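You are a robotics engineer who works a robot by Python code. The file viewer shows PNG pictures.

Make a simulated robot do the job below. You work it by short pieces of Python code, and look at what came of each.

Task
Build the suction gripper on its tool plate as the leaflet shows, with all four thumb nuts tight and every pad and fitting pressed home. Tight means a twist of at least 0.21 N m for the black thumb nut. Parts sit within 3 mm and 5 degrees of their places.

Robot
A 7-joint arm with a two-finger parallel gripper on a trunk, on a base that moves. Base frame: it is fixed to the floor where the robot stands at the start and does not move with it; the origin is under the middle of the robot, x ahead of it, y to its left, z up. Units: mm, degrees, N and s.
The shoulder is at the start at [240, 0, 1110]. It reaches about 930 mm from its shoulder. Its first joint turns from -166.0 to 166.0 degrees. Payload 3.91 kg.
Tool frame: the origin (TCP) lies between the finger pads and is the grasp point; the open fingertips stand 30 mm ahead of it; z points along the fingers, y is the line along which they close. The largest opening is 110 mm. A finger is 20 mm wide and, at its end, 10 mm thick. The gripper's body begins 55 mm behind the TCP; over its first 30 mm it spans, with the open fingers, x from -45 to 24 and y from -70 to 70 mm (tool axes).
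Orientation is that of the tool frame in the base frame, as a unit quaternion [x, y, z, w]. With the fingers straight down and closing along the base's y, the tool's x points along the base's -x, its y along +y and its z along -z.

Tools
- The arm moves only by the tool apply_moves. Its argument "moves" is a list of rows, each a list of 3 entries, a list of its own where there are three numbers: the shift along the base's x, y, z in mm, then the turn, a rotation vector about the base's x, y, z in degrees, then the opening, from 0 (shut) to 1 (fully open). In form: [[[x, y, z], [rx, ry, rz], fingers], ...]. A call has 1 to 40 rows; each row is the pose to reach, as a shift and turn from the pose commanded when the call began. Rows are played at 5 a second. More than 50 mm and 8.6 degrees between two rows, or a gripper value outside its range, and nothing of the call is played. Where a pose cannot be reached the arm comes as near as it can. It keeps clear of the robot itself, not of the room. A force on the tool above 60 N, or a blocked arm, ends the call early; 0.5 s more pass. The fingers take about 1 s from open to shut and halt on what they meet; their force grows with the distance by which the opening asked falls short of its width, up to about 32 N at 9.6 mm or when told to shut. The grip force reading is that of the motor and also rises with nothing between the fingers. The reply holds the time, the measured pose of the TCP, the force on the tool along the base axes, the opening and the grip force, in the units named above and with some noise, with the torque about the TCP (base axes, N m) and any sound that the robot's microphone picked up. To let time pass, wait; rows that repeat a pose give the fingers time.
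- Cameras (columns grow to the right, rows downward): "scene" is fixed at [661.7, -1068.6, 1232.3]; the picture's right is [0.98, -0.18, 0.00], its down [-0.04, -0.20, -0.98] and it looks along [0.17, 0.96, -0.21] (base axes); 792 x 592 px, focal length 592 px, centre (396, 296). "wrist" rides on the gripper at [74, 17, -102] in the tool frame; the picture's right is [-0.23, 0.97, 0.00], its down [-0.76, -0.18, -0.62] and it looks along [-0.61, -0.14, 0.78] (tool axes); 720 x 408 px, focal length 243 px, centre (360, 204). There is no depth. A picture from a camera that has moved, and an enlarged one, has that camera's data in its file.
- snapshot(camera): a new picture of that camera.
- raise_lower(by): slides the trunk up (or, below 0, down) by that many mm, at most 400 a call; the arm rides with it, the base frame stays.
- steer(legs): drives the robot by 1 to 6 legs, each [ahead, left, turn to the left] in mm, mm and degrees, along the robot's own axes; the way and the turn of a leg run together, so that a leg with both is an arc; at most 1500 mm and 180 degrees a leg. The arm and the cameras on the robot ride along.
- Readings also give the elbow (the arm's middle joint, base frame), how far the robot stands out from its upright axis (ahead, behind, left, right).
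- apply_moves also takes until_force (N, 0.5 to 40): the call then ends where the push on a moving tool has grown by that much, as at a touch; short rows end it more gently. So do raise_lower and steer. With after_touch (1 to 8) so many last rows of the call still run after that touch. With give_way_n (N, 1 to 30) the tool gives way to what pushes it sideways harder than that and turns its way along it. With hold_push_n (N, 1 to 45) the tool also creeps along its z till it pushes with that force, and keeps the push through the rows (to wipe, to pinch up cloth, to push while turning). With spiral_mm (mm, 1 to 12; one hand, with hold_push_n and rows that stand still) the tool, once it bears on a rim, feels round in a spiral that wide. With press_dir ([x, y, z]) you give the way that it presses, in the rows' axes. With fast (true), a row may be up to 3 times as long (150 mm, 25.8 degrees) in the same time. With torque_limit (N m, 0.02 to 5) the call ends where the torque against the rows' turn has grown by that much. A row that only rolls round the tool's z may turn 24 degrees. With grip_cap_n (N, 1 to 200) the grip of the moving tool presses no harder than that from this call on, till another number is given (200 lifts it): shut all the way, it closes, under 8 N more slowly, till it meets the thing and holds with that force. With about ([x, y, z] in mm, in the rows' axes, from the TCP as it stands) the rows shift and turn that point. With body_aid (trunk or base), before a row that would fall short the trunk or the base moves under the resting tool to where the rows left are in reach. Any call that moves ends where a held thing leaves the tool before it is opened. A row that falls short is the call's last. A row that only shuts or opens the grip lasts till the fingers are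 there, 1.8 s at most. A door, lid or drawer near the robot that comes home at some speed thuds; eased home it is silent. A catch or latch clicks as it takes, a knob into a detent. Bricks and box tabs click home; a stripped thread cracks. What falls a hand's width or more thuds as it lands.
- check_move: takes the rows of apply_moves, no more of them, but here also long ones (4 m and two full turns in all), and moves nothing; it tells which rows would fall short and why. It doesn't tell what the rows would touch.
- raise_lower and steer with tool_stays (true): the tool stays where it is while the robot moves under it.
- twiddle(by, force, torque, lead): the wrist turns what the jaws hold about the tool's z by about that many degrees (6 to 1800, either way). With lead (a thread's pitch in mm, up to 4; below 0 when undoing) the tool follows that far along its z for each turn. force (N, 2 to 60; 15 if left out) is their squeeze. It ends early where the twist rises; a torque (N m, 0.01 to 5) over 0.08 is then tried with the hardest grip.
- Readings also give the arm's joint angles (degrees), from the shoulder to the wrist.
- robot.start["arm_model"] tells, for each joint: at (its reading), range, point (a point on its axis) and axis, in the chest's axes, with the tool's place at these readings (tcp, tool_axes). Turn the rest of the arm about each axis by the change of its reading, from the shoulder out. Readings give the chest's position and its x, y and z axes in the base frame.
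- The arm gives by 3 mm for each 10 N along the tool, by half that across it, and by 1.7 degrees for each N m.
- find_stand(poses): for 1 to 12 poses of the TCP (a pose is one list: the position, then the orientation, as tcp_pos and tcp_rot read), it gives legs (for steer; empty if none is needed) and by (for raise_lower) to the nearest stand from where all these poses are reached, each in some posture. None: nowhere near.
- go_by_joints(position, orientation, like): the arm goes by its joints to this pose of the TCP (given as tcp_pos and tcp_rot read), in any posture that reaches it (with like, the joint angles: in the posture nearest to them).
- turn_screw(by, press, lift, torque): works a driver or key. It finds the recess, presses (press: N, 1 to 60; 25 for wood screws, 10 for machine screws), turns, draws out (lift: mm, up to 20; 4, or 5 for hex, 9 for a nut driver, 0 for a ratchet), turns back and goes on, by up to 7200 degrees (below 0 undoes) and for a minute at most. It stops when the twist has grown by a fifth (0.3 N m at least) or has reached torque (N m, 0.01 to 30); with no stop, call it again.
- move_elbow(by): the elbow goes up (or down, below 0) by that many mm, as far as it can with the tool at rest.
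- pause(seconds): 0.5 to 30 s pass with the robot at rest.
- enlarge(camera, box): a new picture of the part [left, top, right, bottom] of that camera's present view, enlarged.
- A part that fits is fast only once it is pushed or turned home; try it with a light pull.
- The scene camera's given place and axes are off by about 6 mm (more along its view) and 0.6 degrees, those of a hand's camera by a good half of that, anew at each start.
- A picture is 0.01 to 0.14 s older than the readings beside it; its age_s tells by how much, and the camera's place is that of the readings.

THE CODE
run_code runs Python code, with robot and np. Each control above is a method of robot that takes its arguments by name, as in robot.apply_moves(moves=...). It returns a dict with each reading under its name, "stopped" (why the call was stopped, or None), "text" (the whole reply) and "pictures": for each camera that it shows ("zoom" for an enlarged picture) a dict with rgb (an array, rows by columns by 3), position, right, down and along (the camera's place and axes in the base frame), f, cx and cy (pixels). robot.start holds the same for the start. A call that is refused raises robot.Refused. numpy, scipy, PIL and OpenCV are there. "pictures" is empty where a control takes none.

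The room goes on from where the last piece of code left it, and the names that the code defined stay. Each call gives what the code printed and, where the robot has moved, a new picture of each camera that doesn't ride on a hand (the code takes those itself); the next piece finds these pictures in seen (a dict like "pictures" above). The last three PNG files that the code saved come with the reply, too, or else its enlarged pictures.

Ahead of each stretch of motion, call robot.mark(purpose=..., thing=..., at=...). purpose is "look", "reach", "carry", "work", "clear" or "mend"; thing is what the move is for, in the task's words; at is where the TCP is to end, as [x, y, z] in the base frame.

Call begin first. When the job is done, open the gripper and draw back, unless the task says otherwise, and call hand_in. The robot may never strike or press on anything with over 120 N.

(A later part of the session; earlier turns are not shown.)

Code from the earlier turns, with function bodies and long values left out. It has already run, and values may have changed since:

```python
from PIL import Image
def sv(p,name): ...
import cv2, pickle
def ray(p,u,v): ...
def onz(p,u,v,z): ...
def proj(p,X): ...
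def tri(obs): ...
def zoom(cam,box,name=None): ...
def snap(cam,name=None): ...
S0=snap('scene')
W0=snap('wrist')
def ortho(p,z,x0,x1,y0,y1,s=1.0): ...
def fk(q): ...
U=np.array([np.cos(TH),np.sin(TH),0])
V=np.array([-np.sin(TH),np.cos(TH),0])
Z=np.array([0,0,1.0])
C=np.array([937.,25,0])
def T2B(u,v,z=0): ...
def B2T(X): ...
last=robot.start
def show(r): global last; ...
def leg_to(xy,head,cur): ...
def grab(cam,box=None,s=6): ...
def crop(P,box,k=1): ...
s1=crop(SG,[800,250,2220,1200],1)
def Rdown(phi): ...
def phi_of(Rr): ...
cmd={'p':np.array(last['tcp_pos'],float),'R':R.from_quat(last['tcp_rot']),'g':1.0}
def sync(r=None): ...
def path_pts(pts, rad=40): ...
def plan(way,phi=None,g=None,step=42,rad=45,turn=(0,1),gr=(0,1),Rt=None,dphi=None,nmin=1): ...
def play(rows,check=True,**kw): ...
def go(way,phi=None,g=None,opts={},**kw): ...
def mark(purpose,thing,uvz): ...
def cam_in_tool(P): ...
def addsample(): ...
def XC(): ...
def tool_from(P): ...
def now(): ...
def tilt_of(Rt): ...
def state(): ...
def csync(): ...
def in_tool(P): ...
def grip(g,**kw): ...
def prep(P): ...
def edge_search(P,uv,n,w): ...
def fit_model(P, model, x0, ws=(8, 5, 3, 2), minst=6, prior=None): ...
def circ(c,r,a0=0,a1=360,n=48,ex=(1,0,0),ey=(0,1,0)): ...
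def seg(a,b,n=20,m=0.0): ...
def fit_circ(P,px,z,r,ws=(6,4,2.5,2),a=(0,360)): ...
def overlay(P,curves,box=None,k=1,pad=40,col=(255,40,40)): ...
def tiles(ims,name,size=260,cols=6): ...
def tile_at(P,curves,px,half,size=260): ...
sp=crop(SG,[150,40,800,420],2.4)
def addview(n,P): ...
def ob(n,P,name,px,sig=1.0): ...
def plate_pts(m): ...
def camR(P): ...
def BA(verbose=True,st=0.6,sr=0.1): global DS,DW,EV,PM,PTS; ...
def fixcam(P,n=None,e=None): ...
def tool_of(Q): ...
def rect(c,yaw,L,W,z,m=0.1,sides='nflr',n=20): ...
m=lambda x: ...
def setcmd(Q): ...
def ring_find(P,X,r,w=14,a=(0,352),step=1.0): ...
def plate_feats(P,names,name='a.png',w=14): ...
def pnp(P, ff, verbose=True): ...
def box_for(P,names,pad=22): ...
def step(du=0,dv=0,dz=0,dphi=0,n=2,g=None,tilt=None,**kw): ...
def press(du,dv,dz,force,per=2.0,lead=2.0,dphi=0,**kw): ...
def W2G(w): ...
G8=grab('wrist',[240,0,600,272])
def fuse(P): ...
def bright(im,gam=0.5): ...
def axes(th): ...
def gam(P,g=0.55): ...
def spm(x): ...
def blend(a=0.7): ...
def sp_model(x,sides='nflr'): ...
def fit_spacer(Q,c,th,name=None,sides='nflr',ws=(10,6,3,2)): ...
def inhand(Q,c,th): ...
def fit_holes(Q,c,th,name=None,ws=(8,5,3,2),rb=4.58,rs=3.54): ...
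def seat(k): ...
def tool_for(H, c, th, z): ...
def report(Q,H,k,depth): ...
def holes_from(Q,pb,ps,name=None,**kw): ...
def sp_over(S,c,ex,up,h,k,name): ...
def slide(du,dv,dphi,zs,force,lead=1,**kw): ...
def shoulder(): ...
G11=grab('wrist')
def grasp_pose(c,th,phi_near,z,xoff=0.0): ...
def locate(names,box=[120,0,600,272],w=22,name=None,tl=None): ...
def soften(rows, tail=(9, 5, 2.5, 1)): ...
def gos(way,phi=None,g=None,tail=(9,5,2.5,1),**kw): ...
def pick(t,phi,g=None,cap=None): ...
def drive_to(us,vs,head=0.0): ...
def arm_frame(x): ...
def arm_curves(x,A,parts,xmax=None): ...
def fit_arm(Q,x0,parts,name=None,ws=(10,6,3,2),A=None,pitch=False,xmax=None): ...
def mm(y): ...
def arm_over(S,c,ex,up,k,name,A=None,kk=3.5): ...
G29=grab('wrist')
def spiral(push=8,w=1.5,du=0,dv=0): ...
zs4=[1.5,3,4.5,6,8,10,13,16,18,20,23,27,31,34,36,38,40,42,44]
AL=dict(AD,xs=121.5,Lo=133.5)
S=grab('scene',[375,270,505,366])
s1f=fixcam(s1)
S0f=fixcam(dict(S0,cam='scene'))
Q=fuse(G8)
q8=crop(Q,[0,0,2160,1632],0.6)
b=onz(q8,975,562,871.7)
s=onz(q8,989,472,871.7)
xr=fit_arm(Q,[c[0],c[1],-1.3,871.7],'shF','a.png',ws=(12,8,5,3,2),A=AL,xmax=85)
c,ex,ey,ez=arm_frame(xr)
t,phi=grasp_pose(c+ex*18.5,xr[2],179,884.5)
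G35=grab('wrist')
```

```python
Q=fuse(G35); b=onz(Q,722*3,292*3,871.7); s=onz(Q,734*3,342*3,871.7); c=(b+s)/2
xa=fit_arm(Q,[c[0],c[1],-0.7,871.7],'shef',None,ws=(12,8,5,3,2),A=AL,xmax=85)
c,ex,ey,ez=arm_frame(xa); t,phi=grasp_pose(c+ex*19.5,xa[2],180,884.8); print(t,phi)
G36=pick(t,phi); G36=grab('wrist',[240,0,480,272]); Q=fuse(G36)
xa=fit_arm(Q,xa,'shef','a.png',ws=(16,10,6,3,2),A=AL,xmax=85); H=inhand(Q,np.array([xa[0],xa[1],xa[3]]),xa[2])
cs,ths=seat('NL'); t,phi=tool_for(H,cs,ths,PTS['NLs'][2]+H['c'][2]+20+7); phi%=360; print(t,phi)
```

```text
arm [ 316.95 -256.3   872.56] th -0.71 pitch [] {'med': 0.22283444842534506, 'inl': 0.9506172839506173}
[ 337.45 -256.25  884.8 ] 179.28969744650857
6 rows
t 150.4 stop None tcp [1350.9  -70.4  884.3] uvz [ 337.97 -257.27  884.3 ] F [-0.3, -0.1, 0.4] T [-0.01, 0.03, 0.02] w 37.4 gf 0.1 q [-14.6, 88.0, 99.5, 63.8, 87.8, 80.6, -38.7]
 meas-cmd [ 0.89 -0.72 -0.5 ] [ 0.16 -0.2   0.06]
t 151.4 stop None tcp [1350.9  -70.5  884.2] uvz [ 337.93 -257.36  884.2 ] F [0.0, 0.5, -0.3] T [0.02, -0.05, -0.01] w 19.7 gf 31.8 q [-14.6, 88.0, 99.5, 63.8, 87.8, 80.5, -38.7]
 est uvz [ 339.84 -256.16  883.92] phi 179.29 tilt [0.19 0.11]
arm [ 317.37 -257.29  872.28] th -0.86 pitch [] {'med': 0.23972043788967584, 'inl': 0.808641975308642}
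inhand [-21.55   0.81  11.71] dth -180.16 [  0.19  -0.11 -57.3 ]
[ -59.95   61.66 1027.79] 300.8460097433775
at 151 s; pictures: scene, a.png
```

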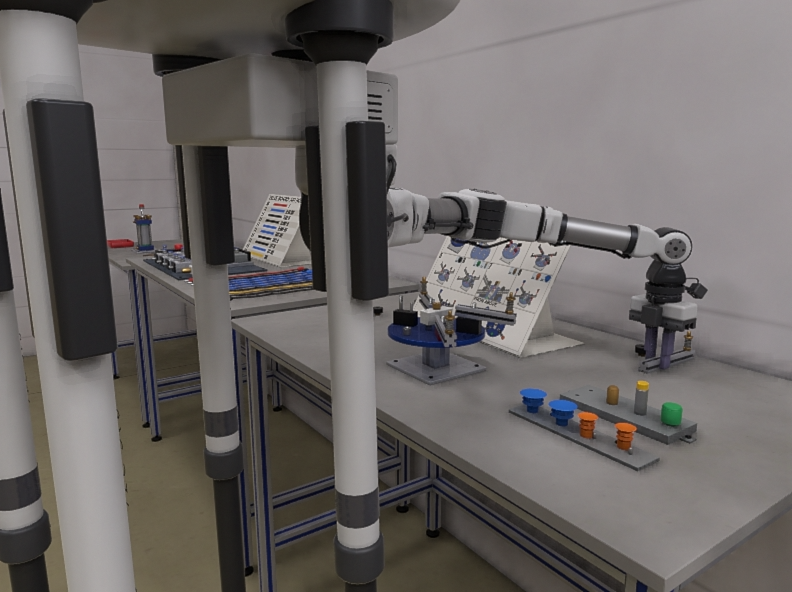

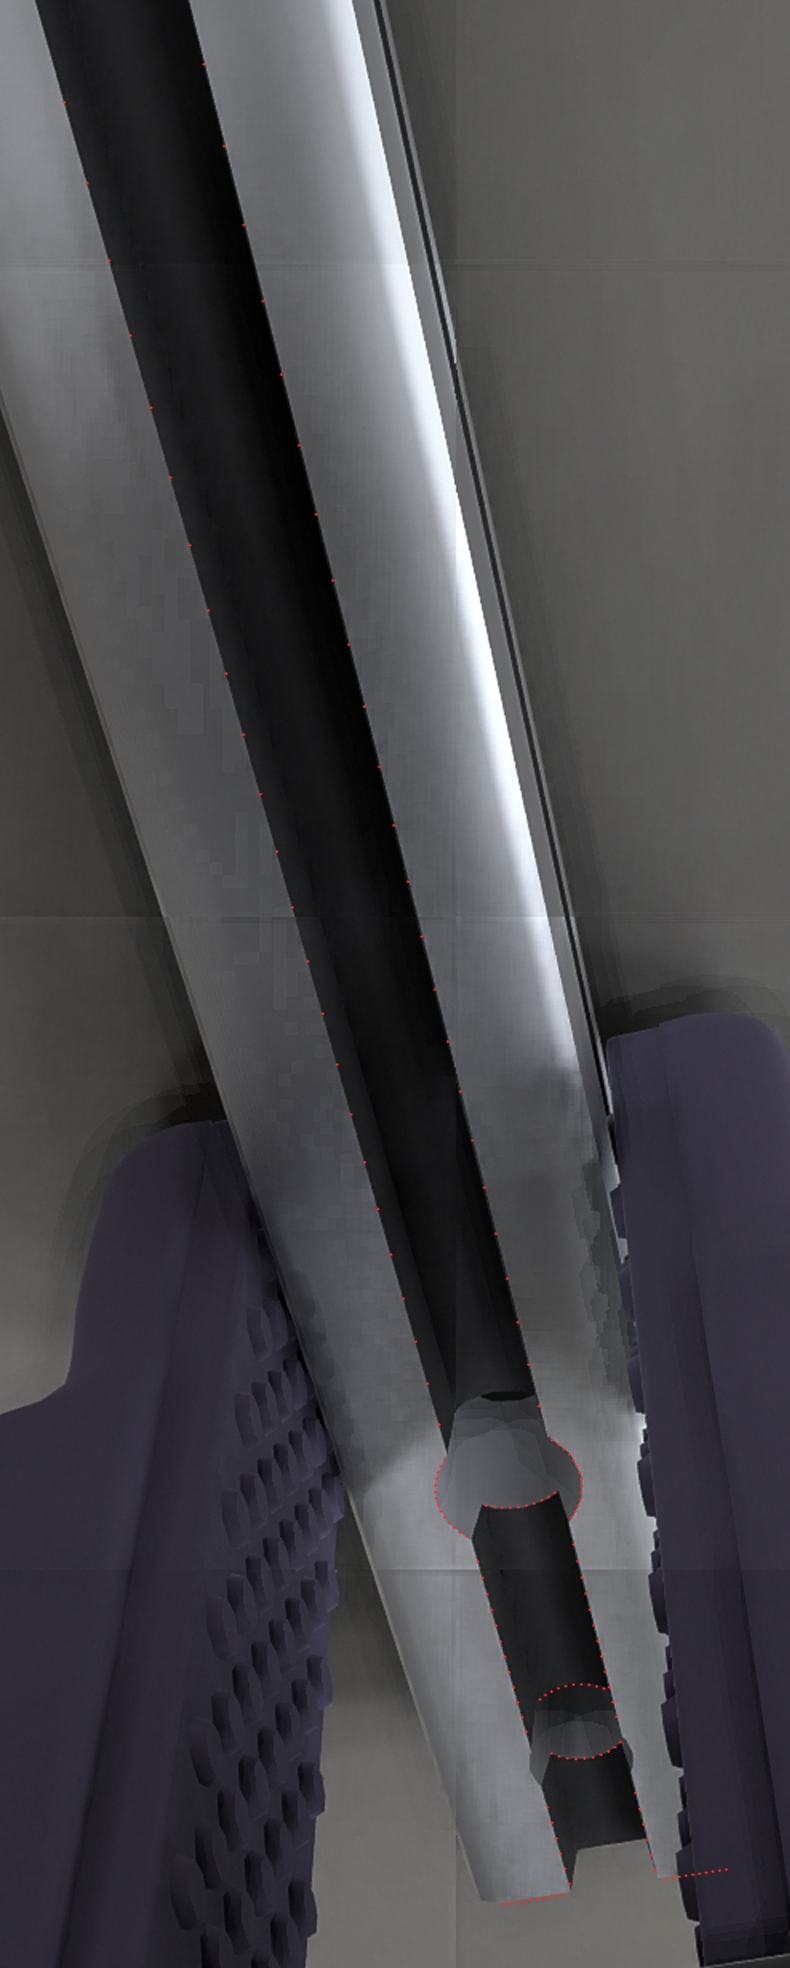

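```python
blend(0.5); mark('carry','long arm',(t[0],t[1],991))
r=gos([(338,-257,960),(130,-240,1066),(t[0],t[1],1068),t],phi=phi,rad=60,turn=(0.3,0.93),tail=(9,5,2.5,1,0.3)); print(r['elbow'])
pc=cmd['p'].copy()
G37,Q=locate(['sY','FLs','sG'],name='a.png')
e,dth,c,ex,up=report(Q,H,'NL',20); print('meas-cmd',B2T(cmd['p'])-B2T(pc))
th=np.degrees(np.arctan2(ex@V,ex@U)); xa2=fit_arm(Q,[c[0],c[1],th,c[2]],'shef',None,ws=(8,5,3,2),A=AL,xmax=85,pitch=True); print(B2T(c),th,B2T(seat('NL')[0]))
S=grab('scene',[330,250,460,346]); arm_over(S,c,ex,up,'NL','b.png',A=AL,kk=3)
```

```text
30 rows
t 157.7 stop None tcp [ 857.    56.9 1026.5] uvz [ -59.78   61.99 1026.5 ] F [0.0, 0.7, -0.9] T [-0.03, -0.03, 0.0] w 19.7 gf 32.4 q [-104.0, 106.1, 84.2, 134.2, 74.5, 82.5, -140.8]
 meas-cmd [ 0.01  0.37 -1.29] [ 0.01 -0.36 -0.31]
[501.5, -4.4, 1269.7]
sY [4.15 3.47] 3.97 0.12 1.0
FLs [4.86 4.3 ] 2.99 0.12 0.93
sG [-15.79 -11.76] 4.0 0.27 0.22
pnp e [-0.41 -0.47  0.06  0.03 -0.05  0.  ] res {'sY': [-0.3, -0.1], 'FLs': [0.2, -0.0]}
tool [ -60.11   61.56 1027.13] phi -59.43 tilt [ 0.36 -0.03] | need du,dv [-0.01  0.21] dth 0.27 gap to stud top 6.4 part tilt [-0.55  0.13]
meas-cmd [-0.16 -0.1  -0.66]
arm [ -48.4    43.54 1015.76] th 120.37 pitch [0.02] {'med': 0.08568332905356116, 'inl': 0.9259259259259259}
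[ -48.38   43.42 1015.51] 120.41545866897293 [-48.2   43.58 983.07]
at 158 s; pictures: scene, a.png, b.png
```

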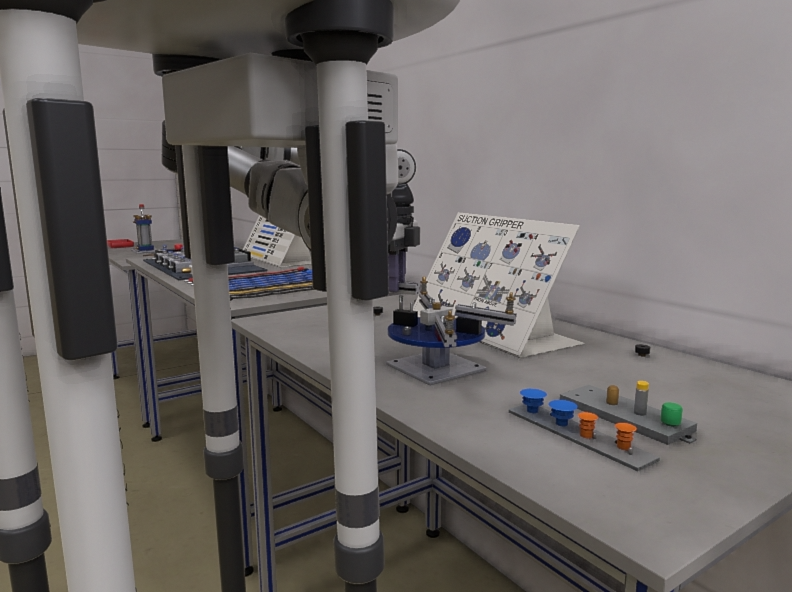

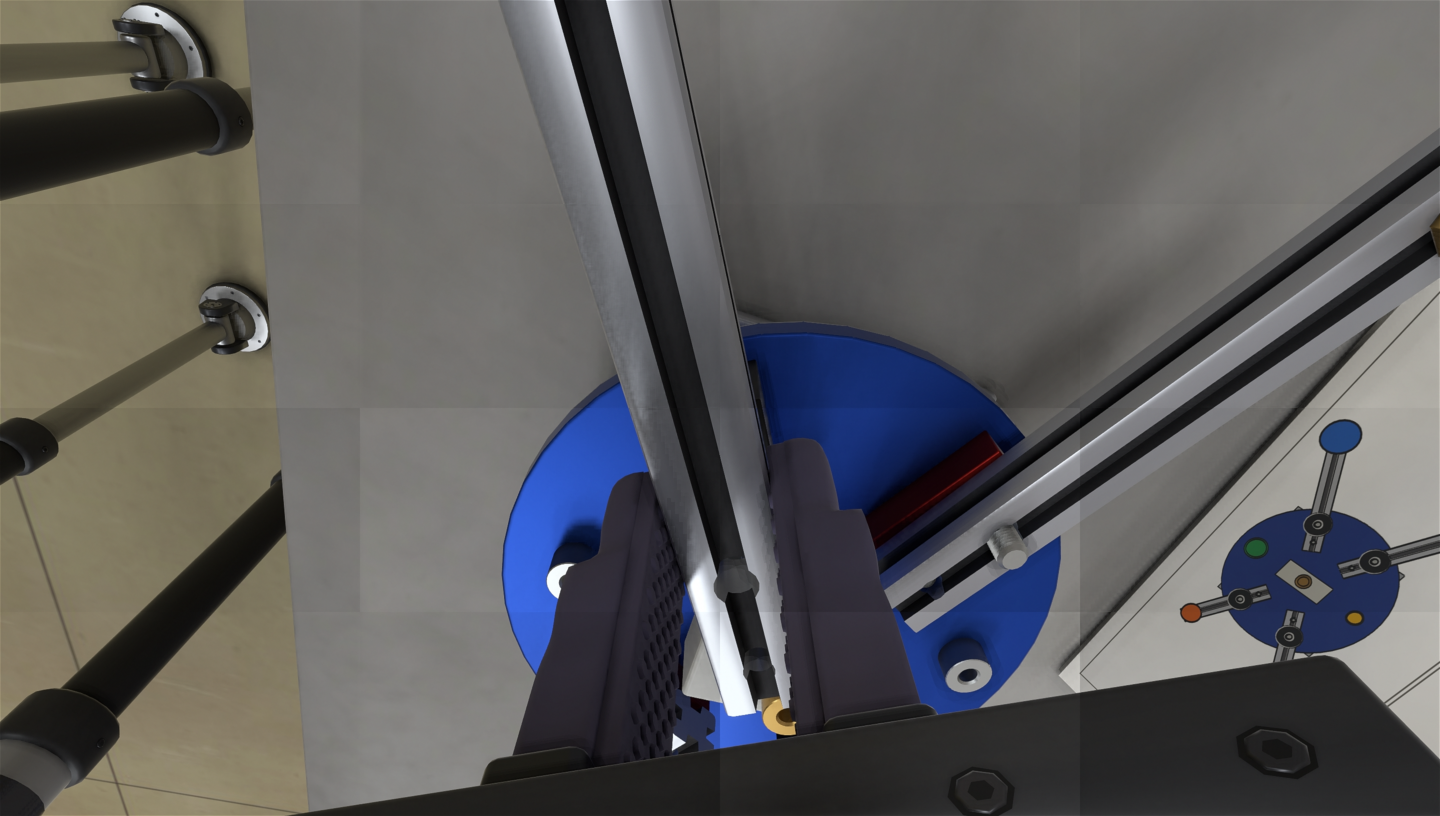

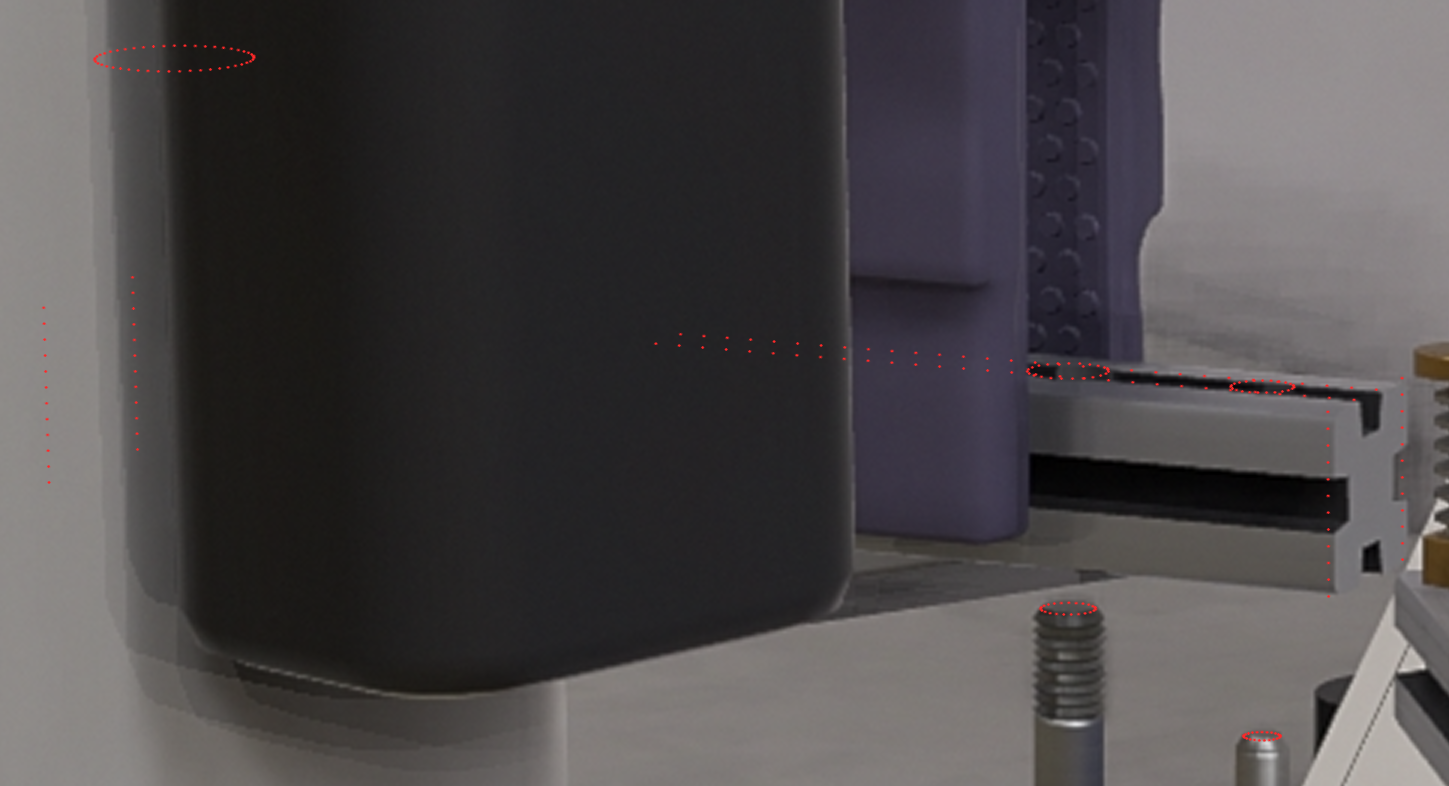

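```python
r=slide(-0.32,0.5,0.25,zs4,8,lead=1); state()
S=grab('scene',[375,270,505,366]); sv(crop(S,[0,50,600,450],2.0),'b.png')
```

```text
t 160.6 stop stopped in row 12: the force on the tool changed by as much as was asked; the commanded pose now lies on the row's line, as far along as the tool got tcp [ 856.6   56.4 1010.7] uvz [ -60.36   61.7  1010.7 ] F [0.0, -0.1, 0.5] T [-0.02, -0.01, 0.0] w 19.7 gf 32.3 q [-103.7, 105.2, 87.1, 134.8, 77.1, 80.9, -141.8]

 est uvz [ -60.25   60.   1010.61] phi -58.86 tilt [ 0.33 -0.14]
at 161 s; pictures: scene, b.png
```

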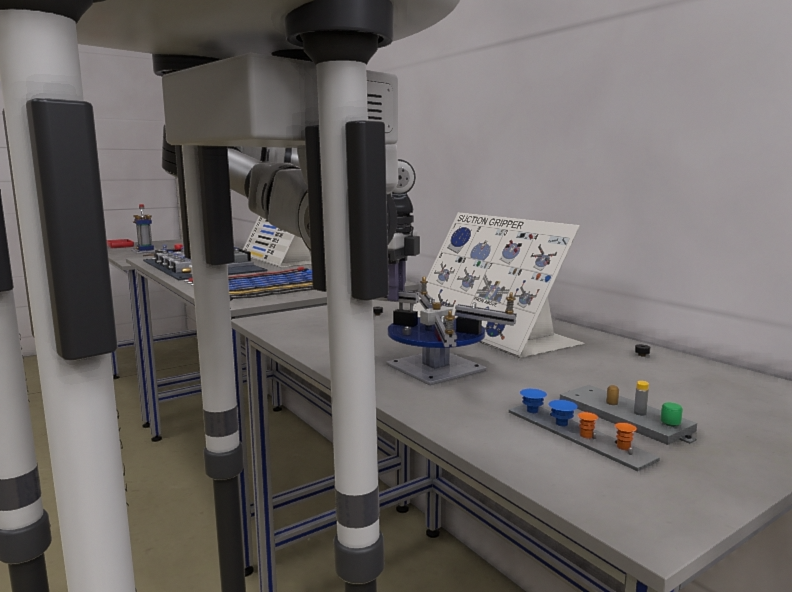

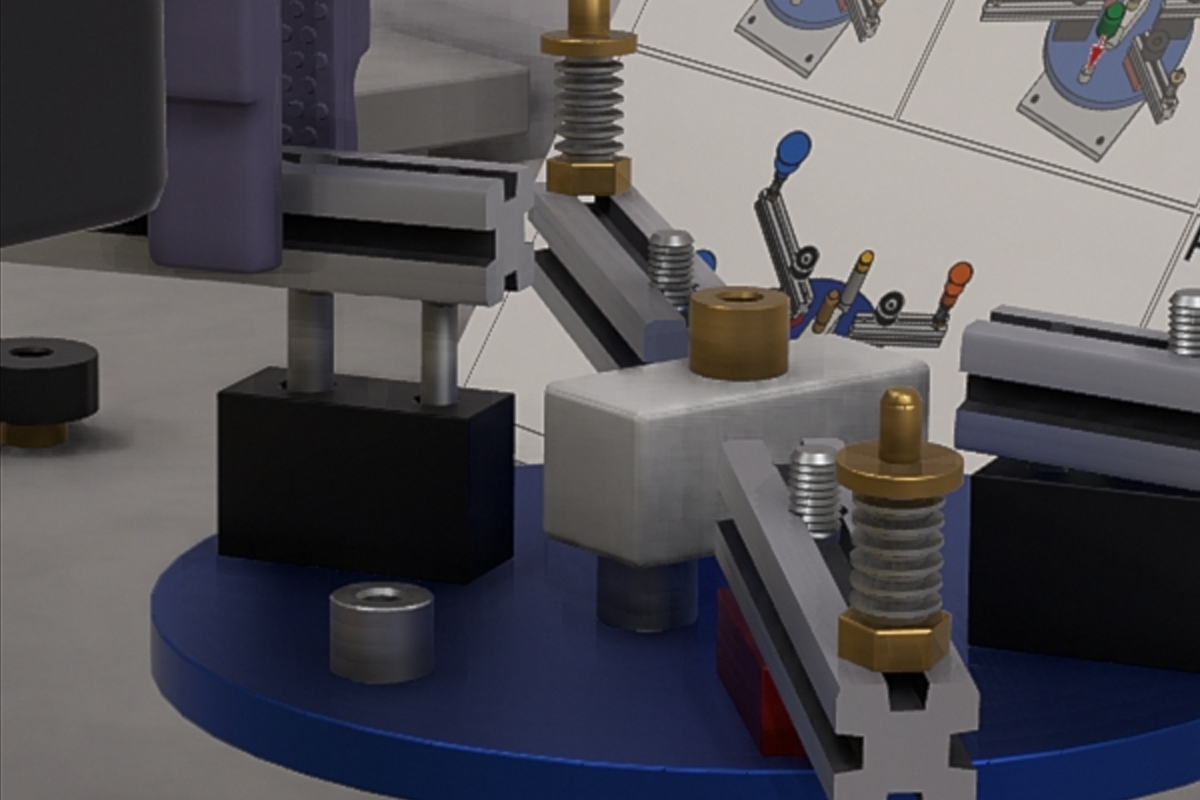

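```python
G38,Q=locate(['sY','FLs'],box=[240,0,600,272])
e,dth,c,ex,up=report(Q,H,'NL',20)
th=np.degrees(np.arctan2(ex@V,ex@U)); xa2=fit_arm(Q,[c[0],c[1],th,c[2]],'shef',None,ws=(8,5,3,2),A=AL,xmax=85,pitch=True); print(B2T(c),th,B2T(seat('NL')[0]))
S=grab('scene',[350,250,480,346]); arm_over(S,c,ex,up,'NL','b.png',A=dict(AL,Lo=30,xs=0,hc=0,rc=1),kk=5)
```

```text
sY [-5.26 -7.46] 4.0 0.64 0.38
FLs [-0.85 15.02] 3.01 0.11 0.96
pnp e [ 0.07 -1.67 -0.04  0.03  0.   -0.01] res {'FLs': [0.0, -0.1]}
tool [ -60.6    61.38 1009.56] phi -58.85 tilt [ 0.32 -0.12] | need du,dv [0.32 0.33] dth -0.30 gap to stud top -11.1 part tilt [-0.51  0.22]
arm [-48.72  43.44 998.26] th 120.96 pitch [-0.1] {'med': 0.10100805864744583, 'inl': 0.8827160493827161}
[-48.7   43.33 997.96] 120.99020054121362 [-48.2   43.58 983.07]
at 161 s; pictures: b.png
```

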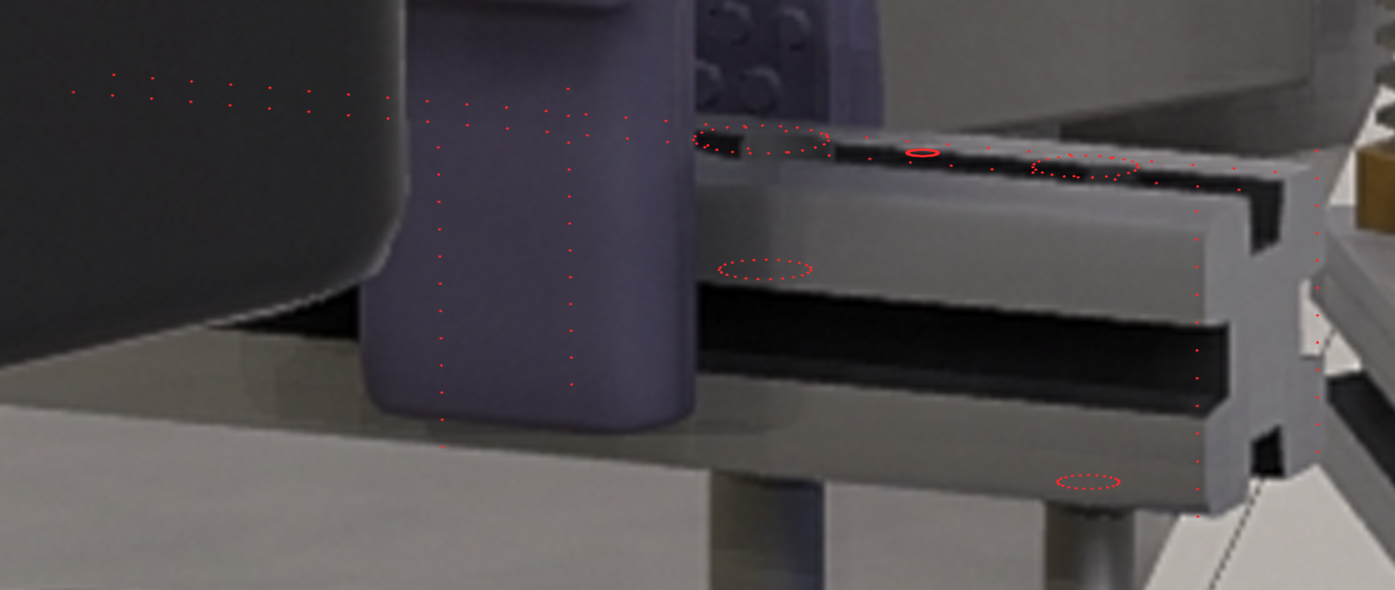

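```python
r=spiral(8,1.5,0.0,0.65); state()
S=grab('scene',[375,270,505,366]); sv(crop(S,[0,50,600,450],2.0),'b.png')
```

```text
t 179.1 stop None tcp [857.2  57.5 992.5] uvz [-59.36  62.46 992.5 ] F [-1.1, -0.4, 8.4] T [-0.01, -0.03, 0.07] w 19.7 gf 32.1 q [-102.8, 105.5, 90.6, 134.8, 79.2, 78.6, -141.2]
[0.4, 0.5, 0.0] [1.25, -0.43, 6.07] None
 est uvz [-60.3   62.13 992.58] phi -59.73 tilt [-0.04 -0.07]
at 179 s; pictures: scene, b.png
```

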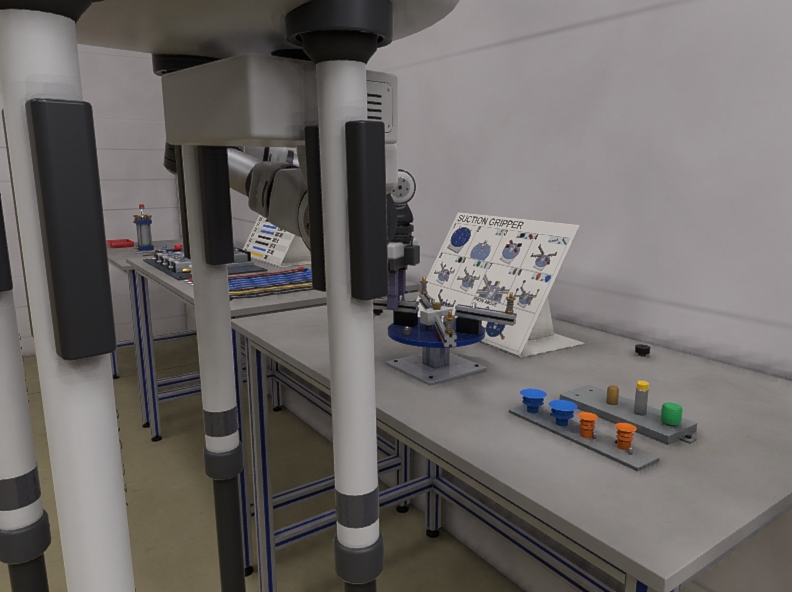

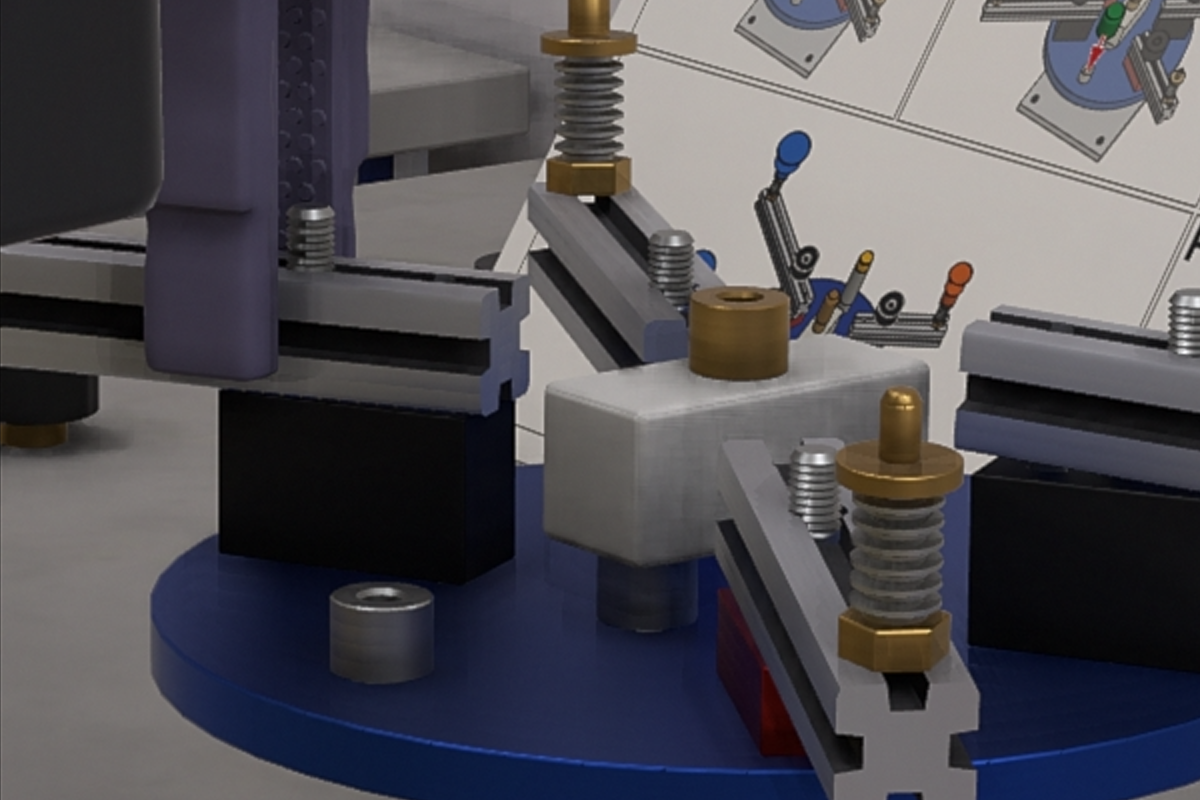

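```python
def topview(P,z=862,s=0.9,mask=None):
    us=np.arange(520,-240,-1/s); vs=np.arange(640,-640,-1/s); UU,VV=np.meshgrid(us,vs,indexing='ij')
    X=C+UU[...,None]*U+VV[...,None]*V+Z*z
    dep=(X-P['position'])@P['along']
    uv=proj(P,X.reshape(-1,3)).reshape(UU.shape+(2,)).astype(np.float32)
    im=cv2.remap(np.asarray(P['rgb']).astype(np.uint8),uv[...,0]-.5,uv[...,1]-.5,cv2.INTER_LINEAR); im[dep<=0]=0
    if mask is not None: im[(uv[...,1]>262-uv[...,0]*0.075)&(uv[...,0]>130)&(uv[...,0]<630)]=0
    return im
ims=[topview(W0,mask=1),topview(G11['base'],mask=1),topview(G35['base'],mask=1),topview(S0f)]
Image.fromarray(np.vstack([np.hstack(ims[:2]),np.hstack(ims[2:])])).resize((1728,1026)).save('a.png')
spf=fixcam(sp); print(B2T(onz(spf,440,190,870)))
Image.fromarray(np.asarray(G11['base']['rgb']).astype(np.uint8)).resize((1440,816),Image.BICUBIC).save('b.png')
```

```text
[260.94 435.8  870.  ]
at 179 s; pictures: a.png, b.png
```

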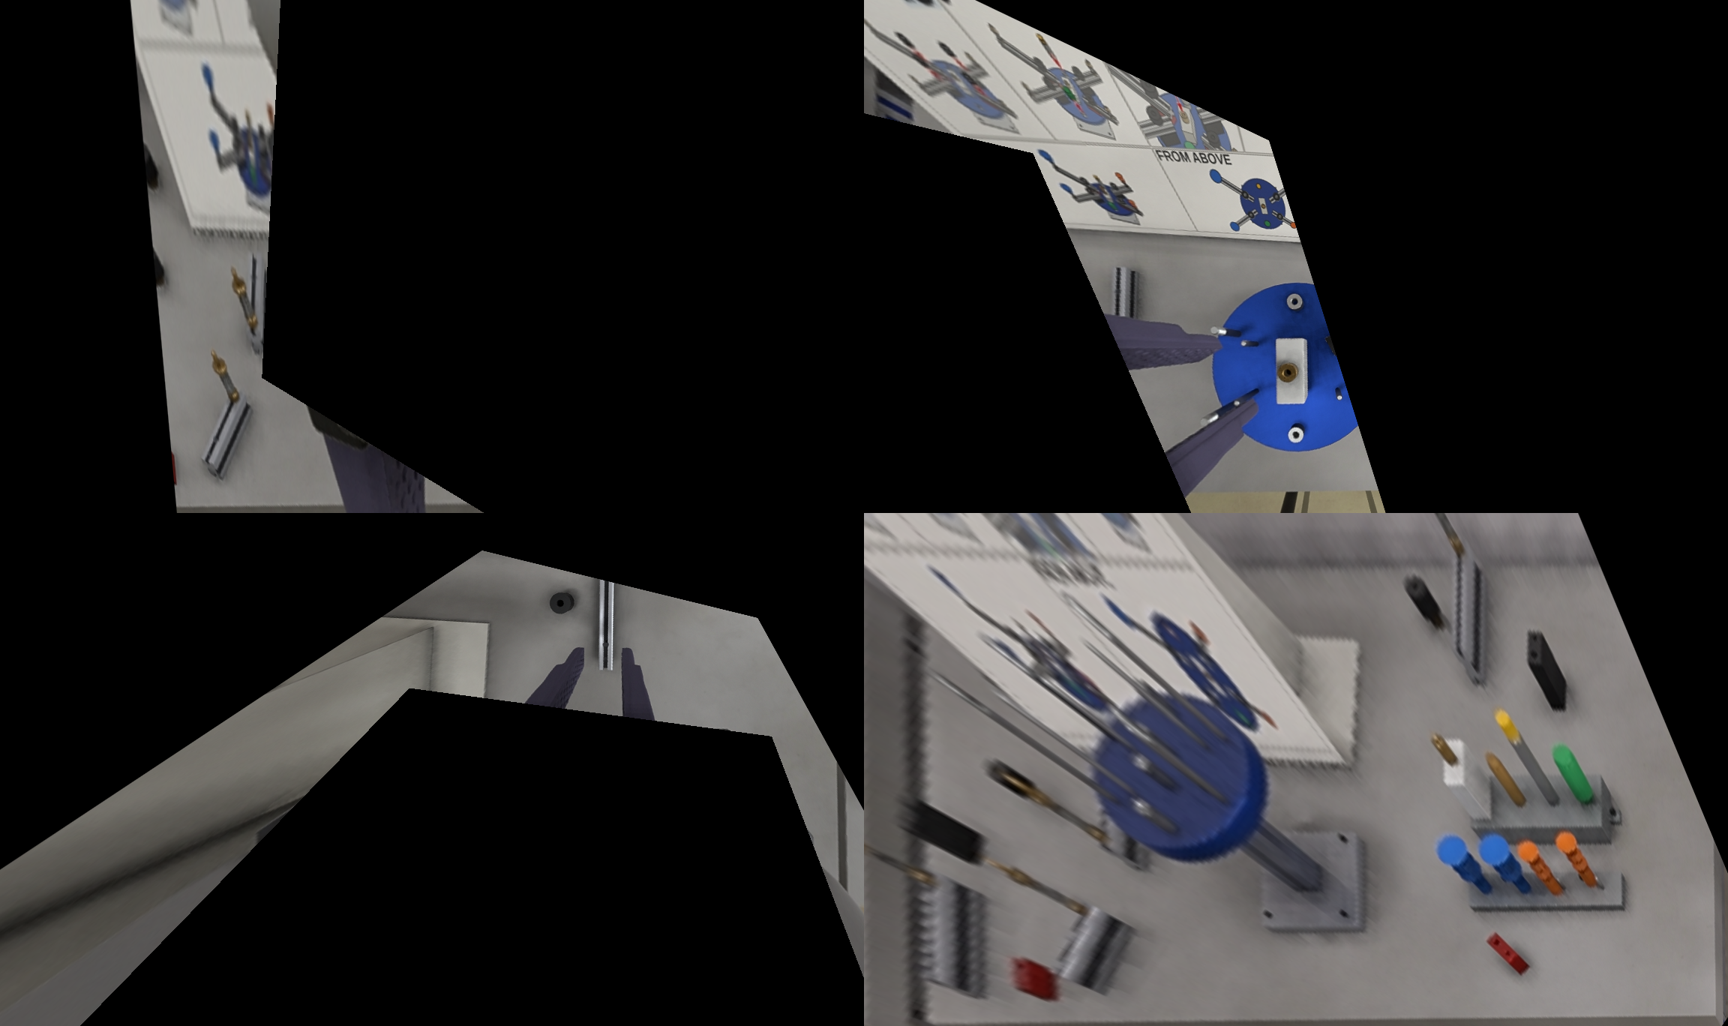

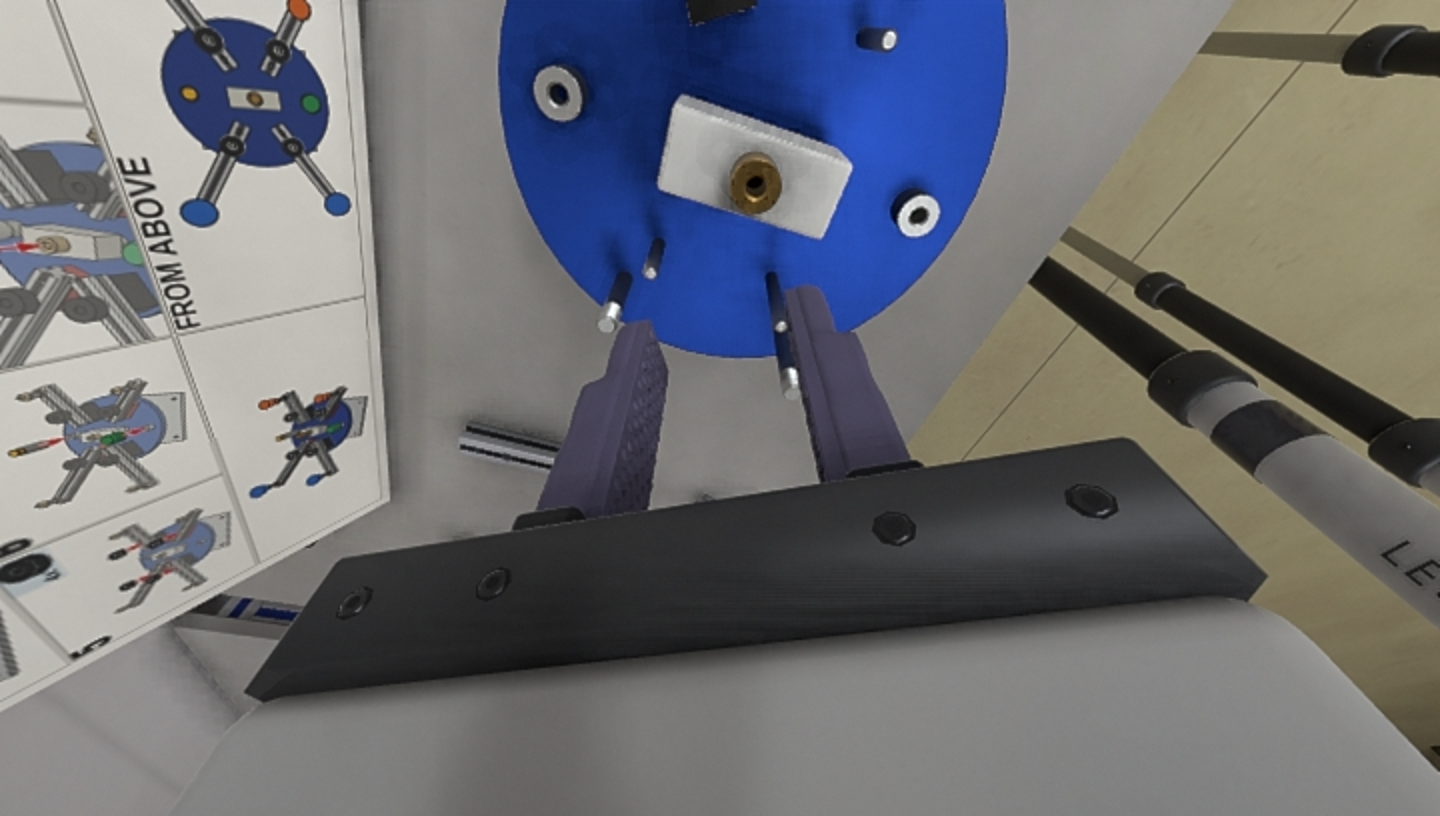

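```python
Q=gam(fuse(G35)); Q8=gam(fuse(G8))
f1=fit_circ(Q,(496*3,177*3),870.3,4.4,ws=(8,5,3,2)); print(B2T(f1['X']),f1['r'],f1['med'],f1['inl'])
f2=fit_circ(Q,f1['px'],870.3,14.8,ws=(8,5,3,2)); print(B2T(f2['X']),f2['r'],f2['med'],f2['inl'])
Image.fromarray(overlay(Q,f1['curves']+f2['curves'],k=2.5)).save('a.png')
X,e=tri([(Q,*f1['px']),(Q8,1196/.6,695/.6),(s1f,898,149)]); print(B2T(X),e)
Sx=grab('scene',[580,300,710,396]); sv(gam(crop(Sx,[300,230,460,370],7)),'b.png')
```

```text
[ 385.57 -192.37  870.3 ] 4.394214569060075 0.10874947688060188 0.9166666666666666
[ 385.48 -192.    870.3 ] 14.837158825410848 0.14046997940755557 0.8333333333333334
[ 385.86 -192.6   871.15] [0.25, 0.55, 0.41]
at 179 s; pictures: a.png, b.png
```

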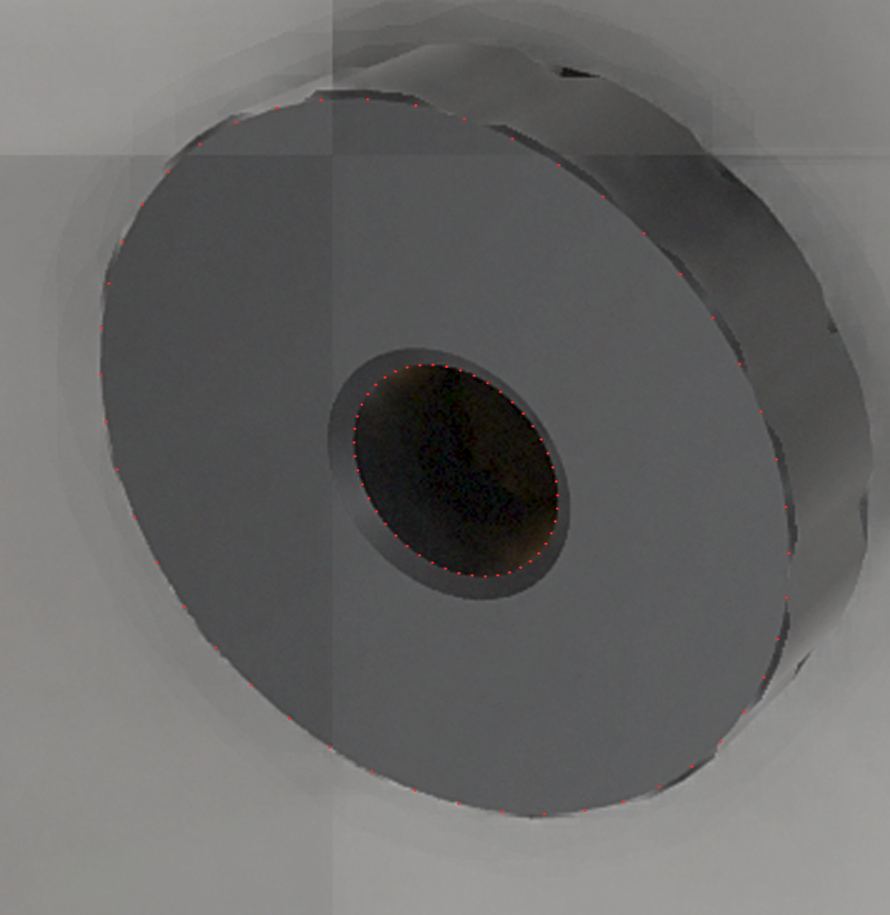

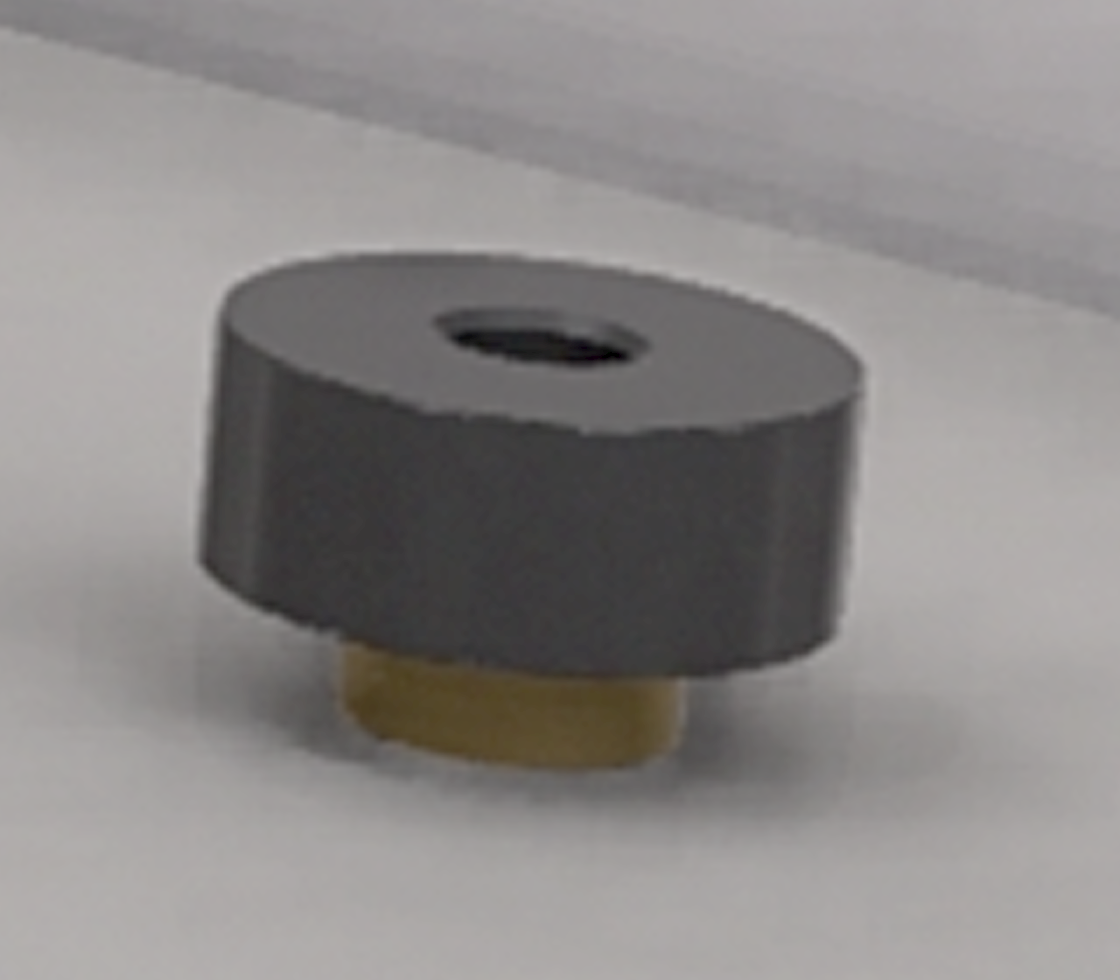

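```python
mark('clear','long arm',(-60,62,1050))
r=grip(W2G(40)); sync(); blend(0.5)
nR=T2B(385.8,-192.4,871.1); t=B2T(nR-Rdown(275).apply([-1,0.6,0])); t[2]=885.5
mark('reach','thumb nut',t)
r=gos([(-60,62,1068),(120,-235,1062),(290,-245,985),(t[0],t[1],955),(t[0],t[1],930)],phi=275,g=W2G(48),rad=55,turn=(0.12,0.6),gr=(0.15,0.5),tail=(6,2)); addsample(); state(); print(last['elbow'])
G39=grab('wrist'); sv(crop(G39,[0,0,4320,1632],1/3),'a.png')
S=grab('scene',[375,270,505,366]); sv(crop(S,[0,50,600,450],2.0),'b.png')
```

```text
t 180.3 stop None tcp [857.6  57.4 992.6] uvz [-59.03  62.2  992.6 ] F [-0.6, 0.2, 0.4] T [0.01, 0.0, -0.03] w 39.8 gf 0.0 q [-102.9, 105.5, 90.5, 134.8, 79.0, 78.6, -141.0]
21 rows
t 185.0 stop None tcp [1365.    10.6  926.8] uvz [ 384.15 -189.25  926.8 ] F [-0.2, -1.4, 0.9] T [0.01, 0.02, 0.03] w 47.6 gf 0.0 q [-12.4, 93.2, 103.8, 48.5, 78.5, 81.5, -121.0]
 meas-cmd [-1.78  1.61 -3.2 ] [ 0.02 -0.41  0.95]
 est uvz [ 385.26 -191.77  925.19] phi -84.05 tilt [ 0.42 -0.02]
[1007.3, -19.5, 1173.3]
at 185 s; pictures: scene, a.png, b.png
```

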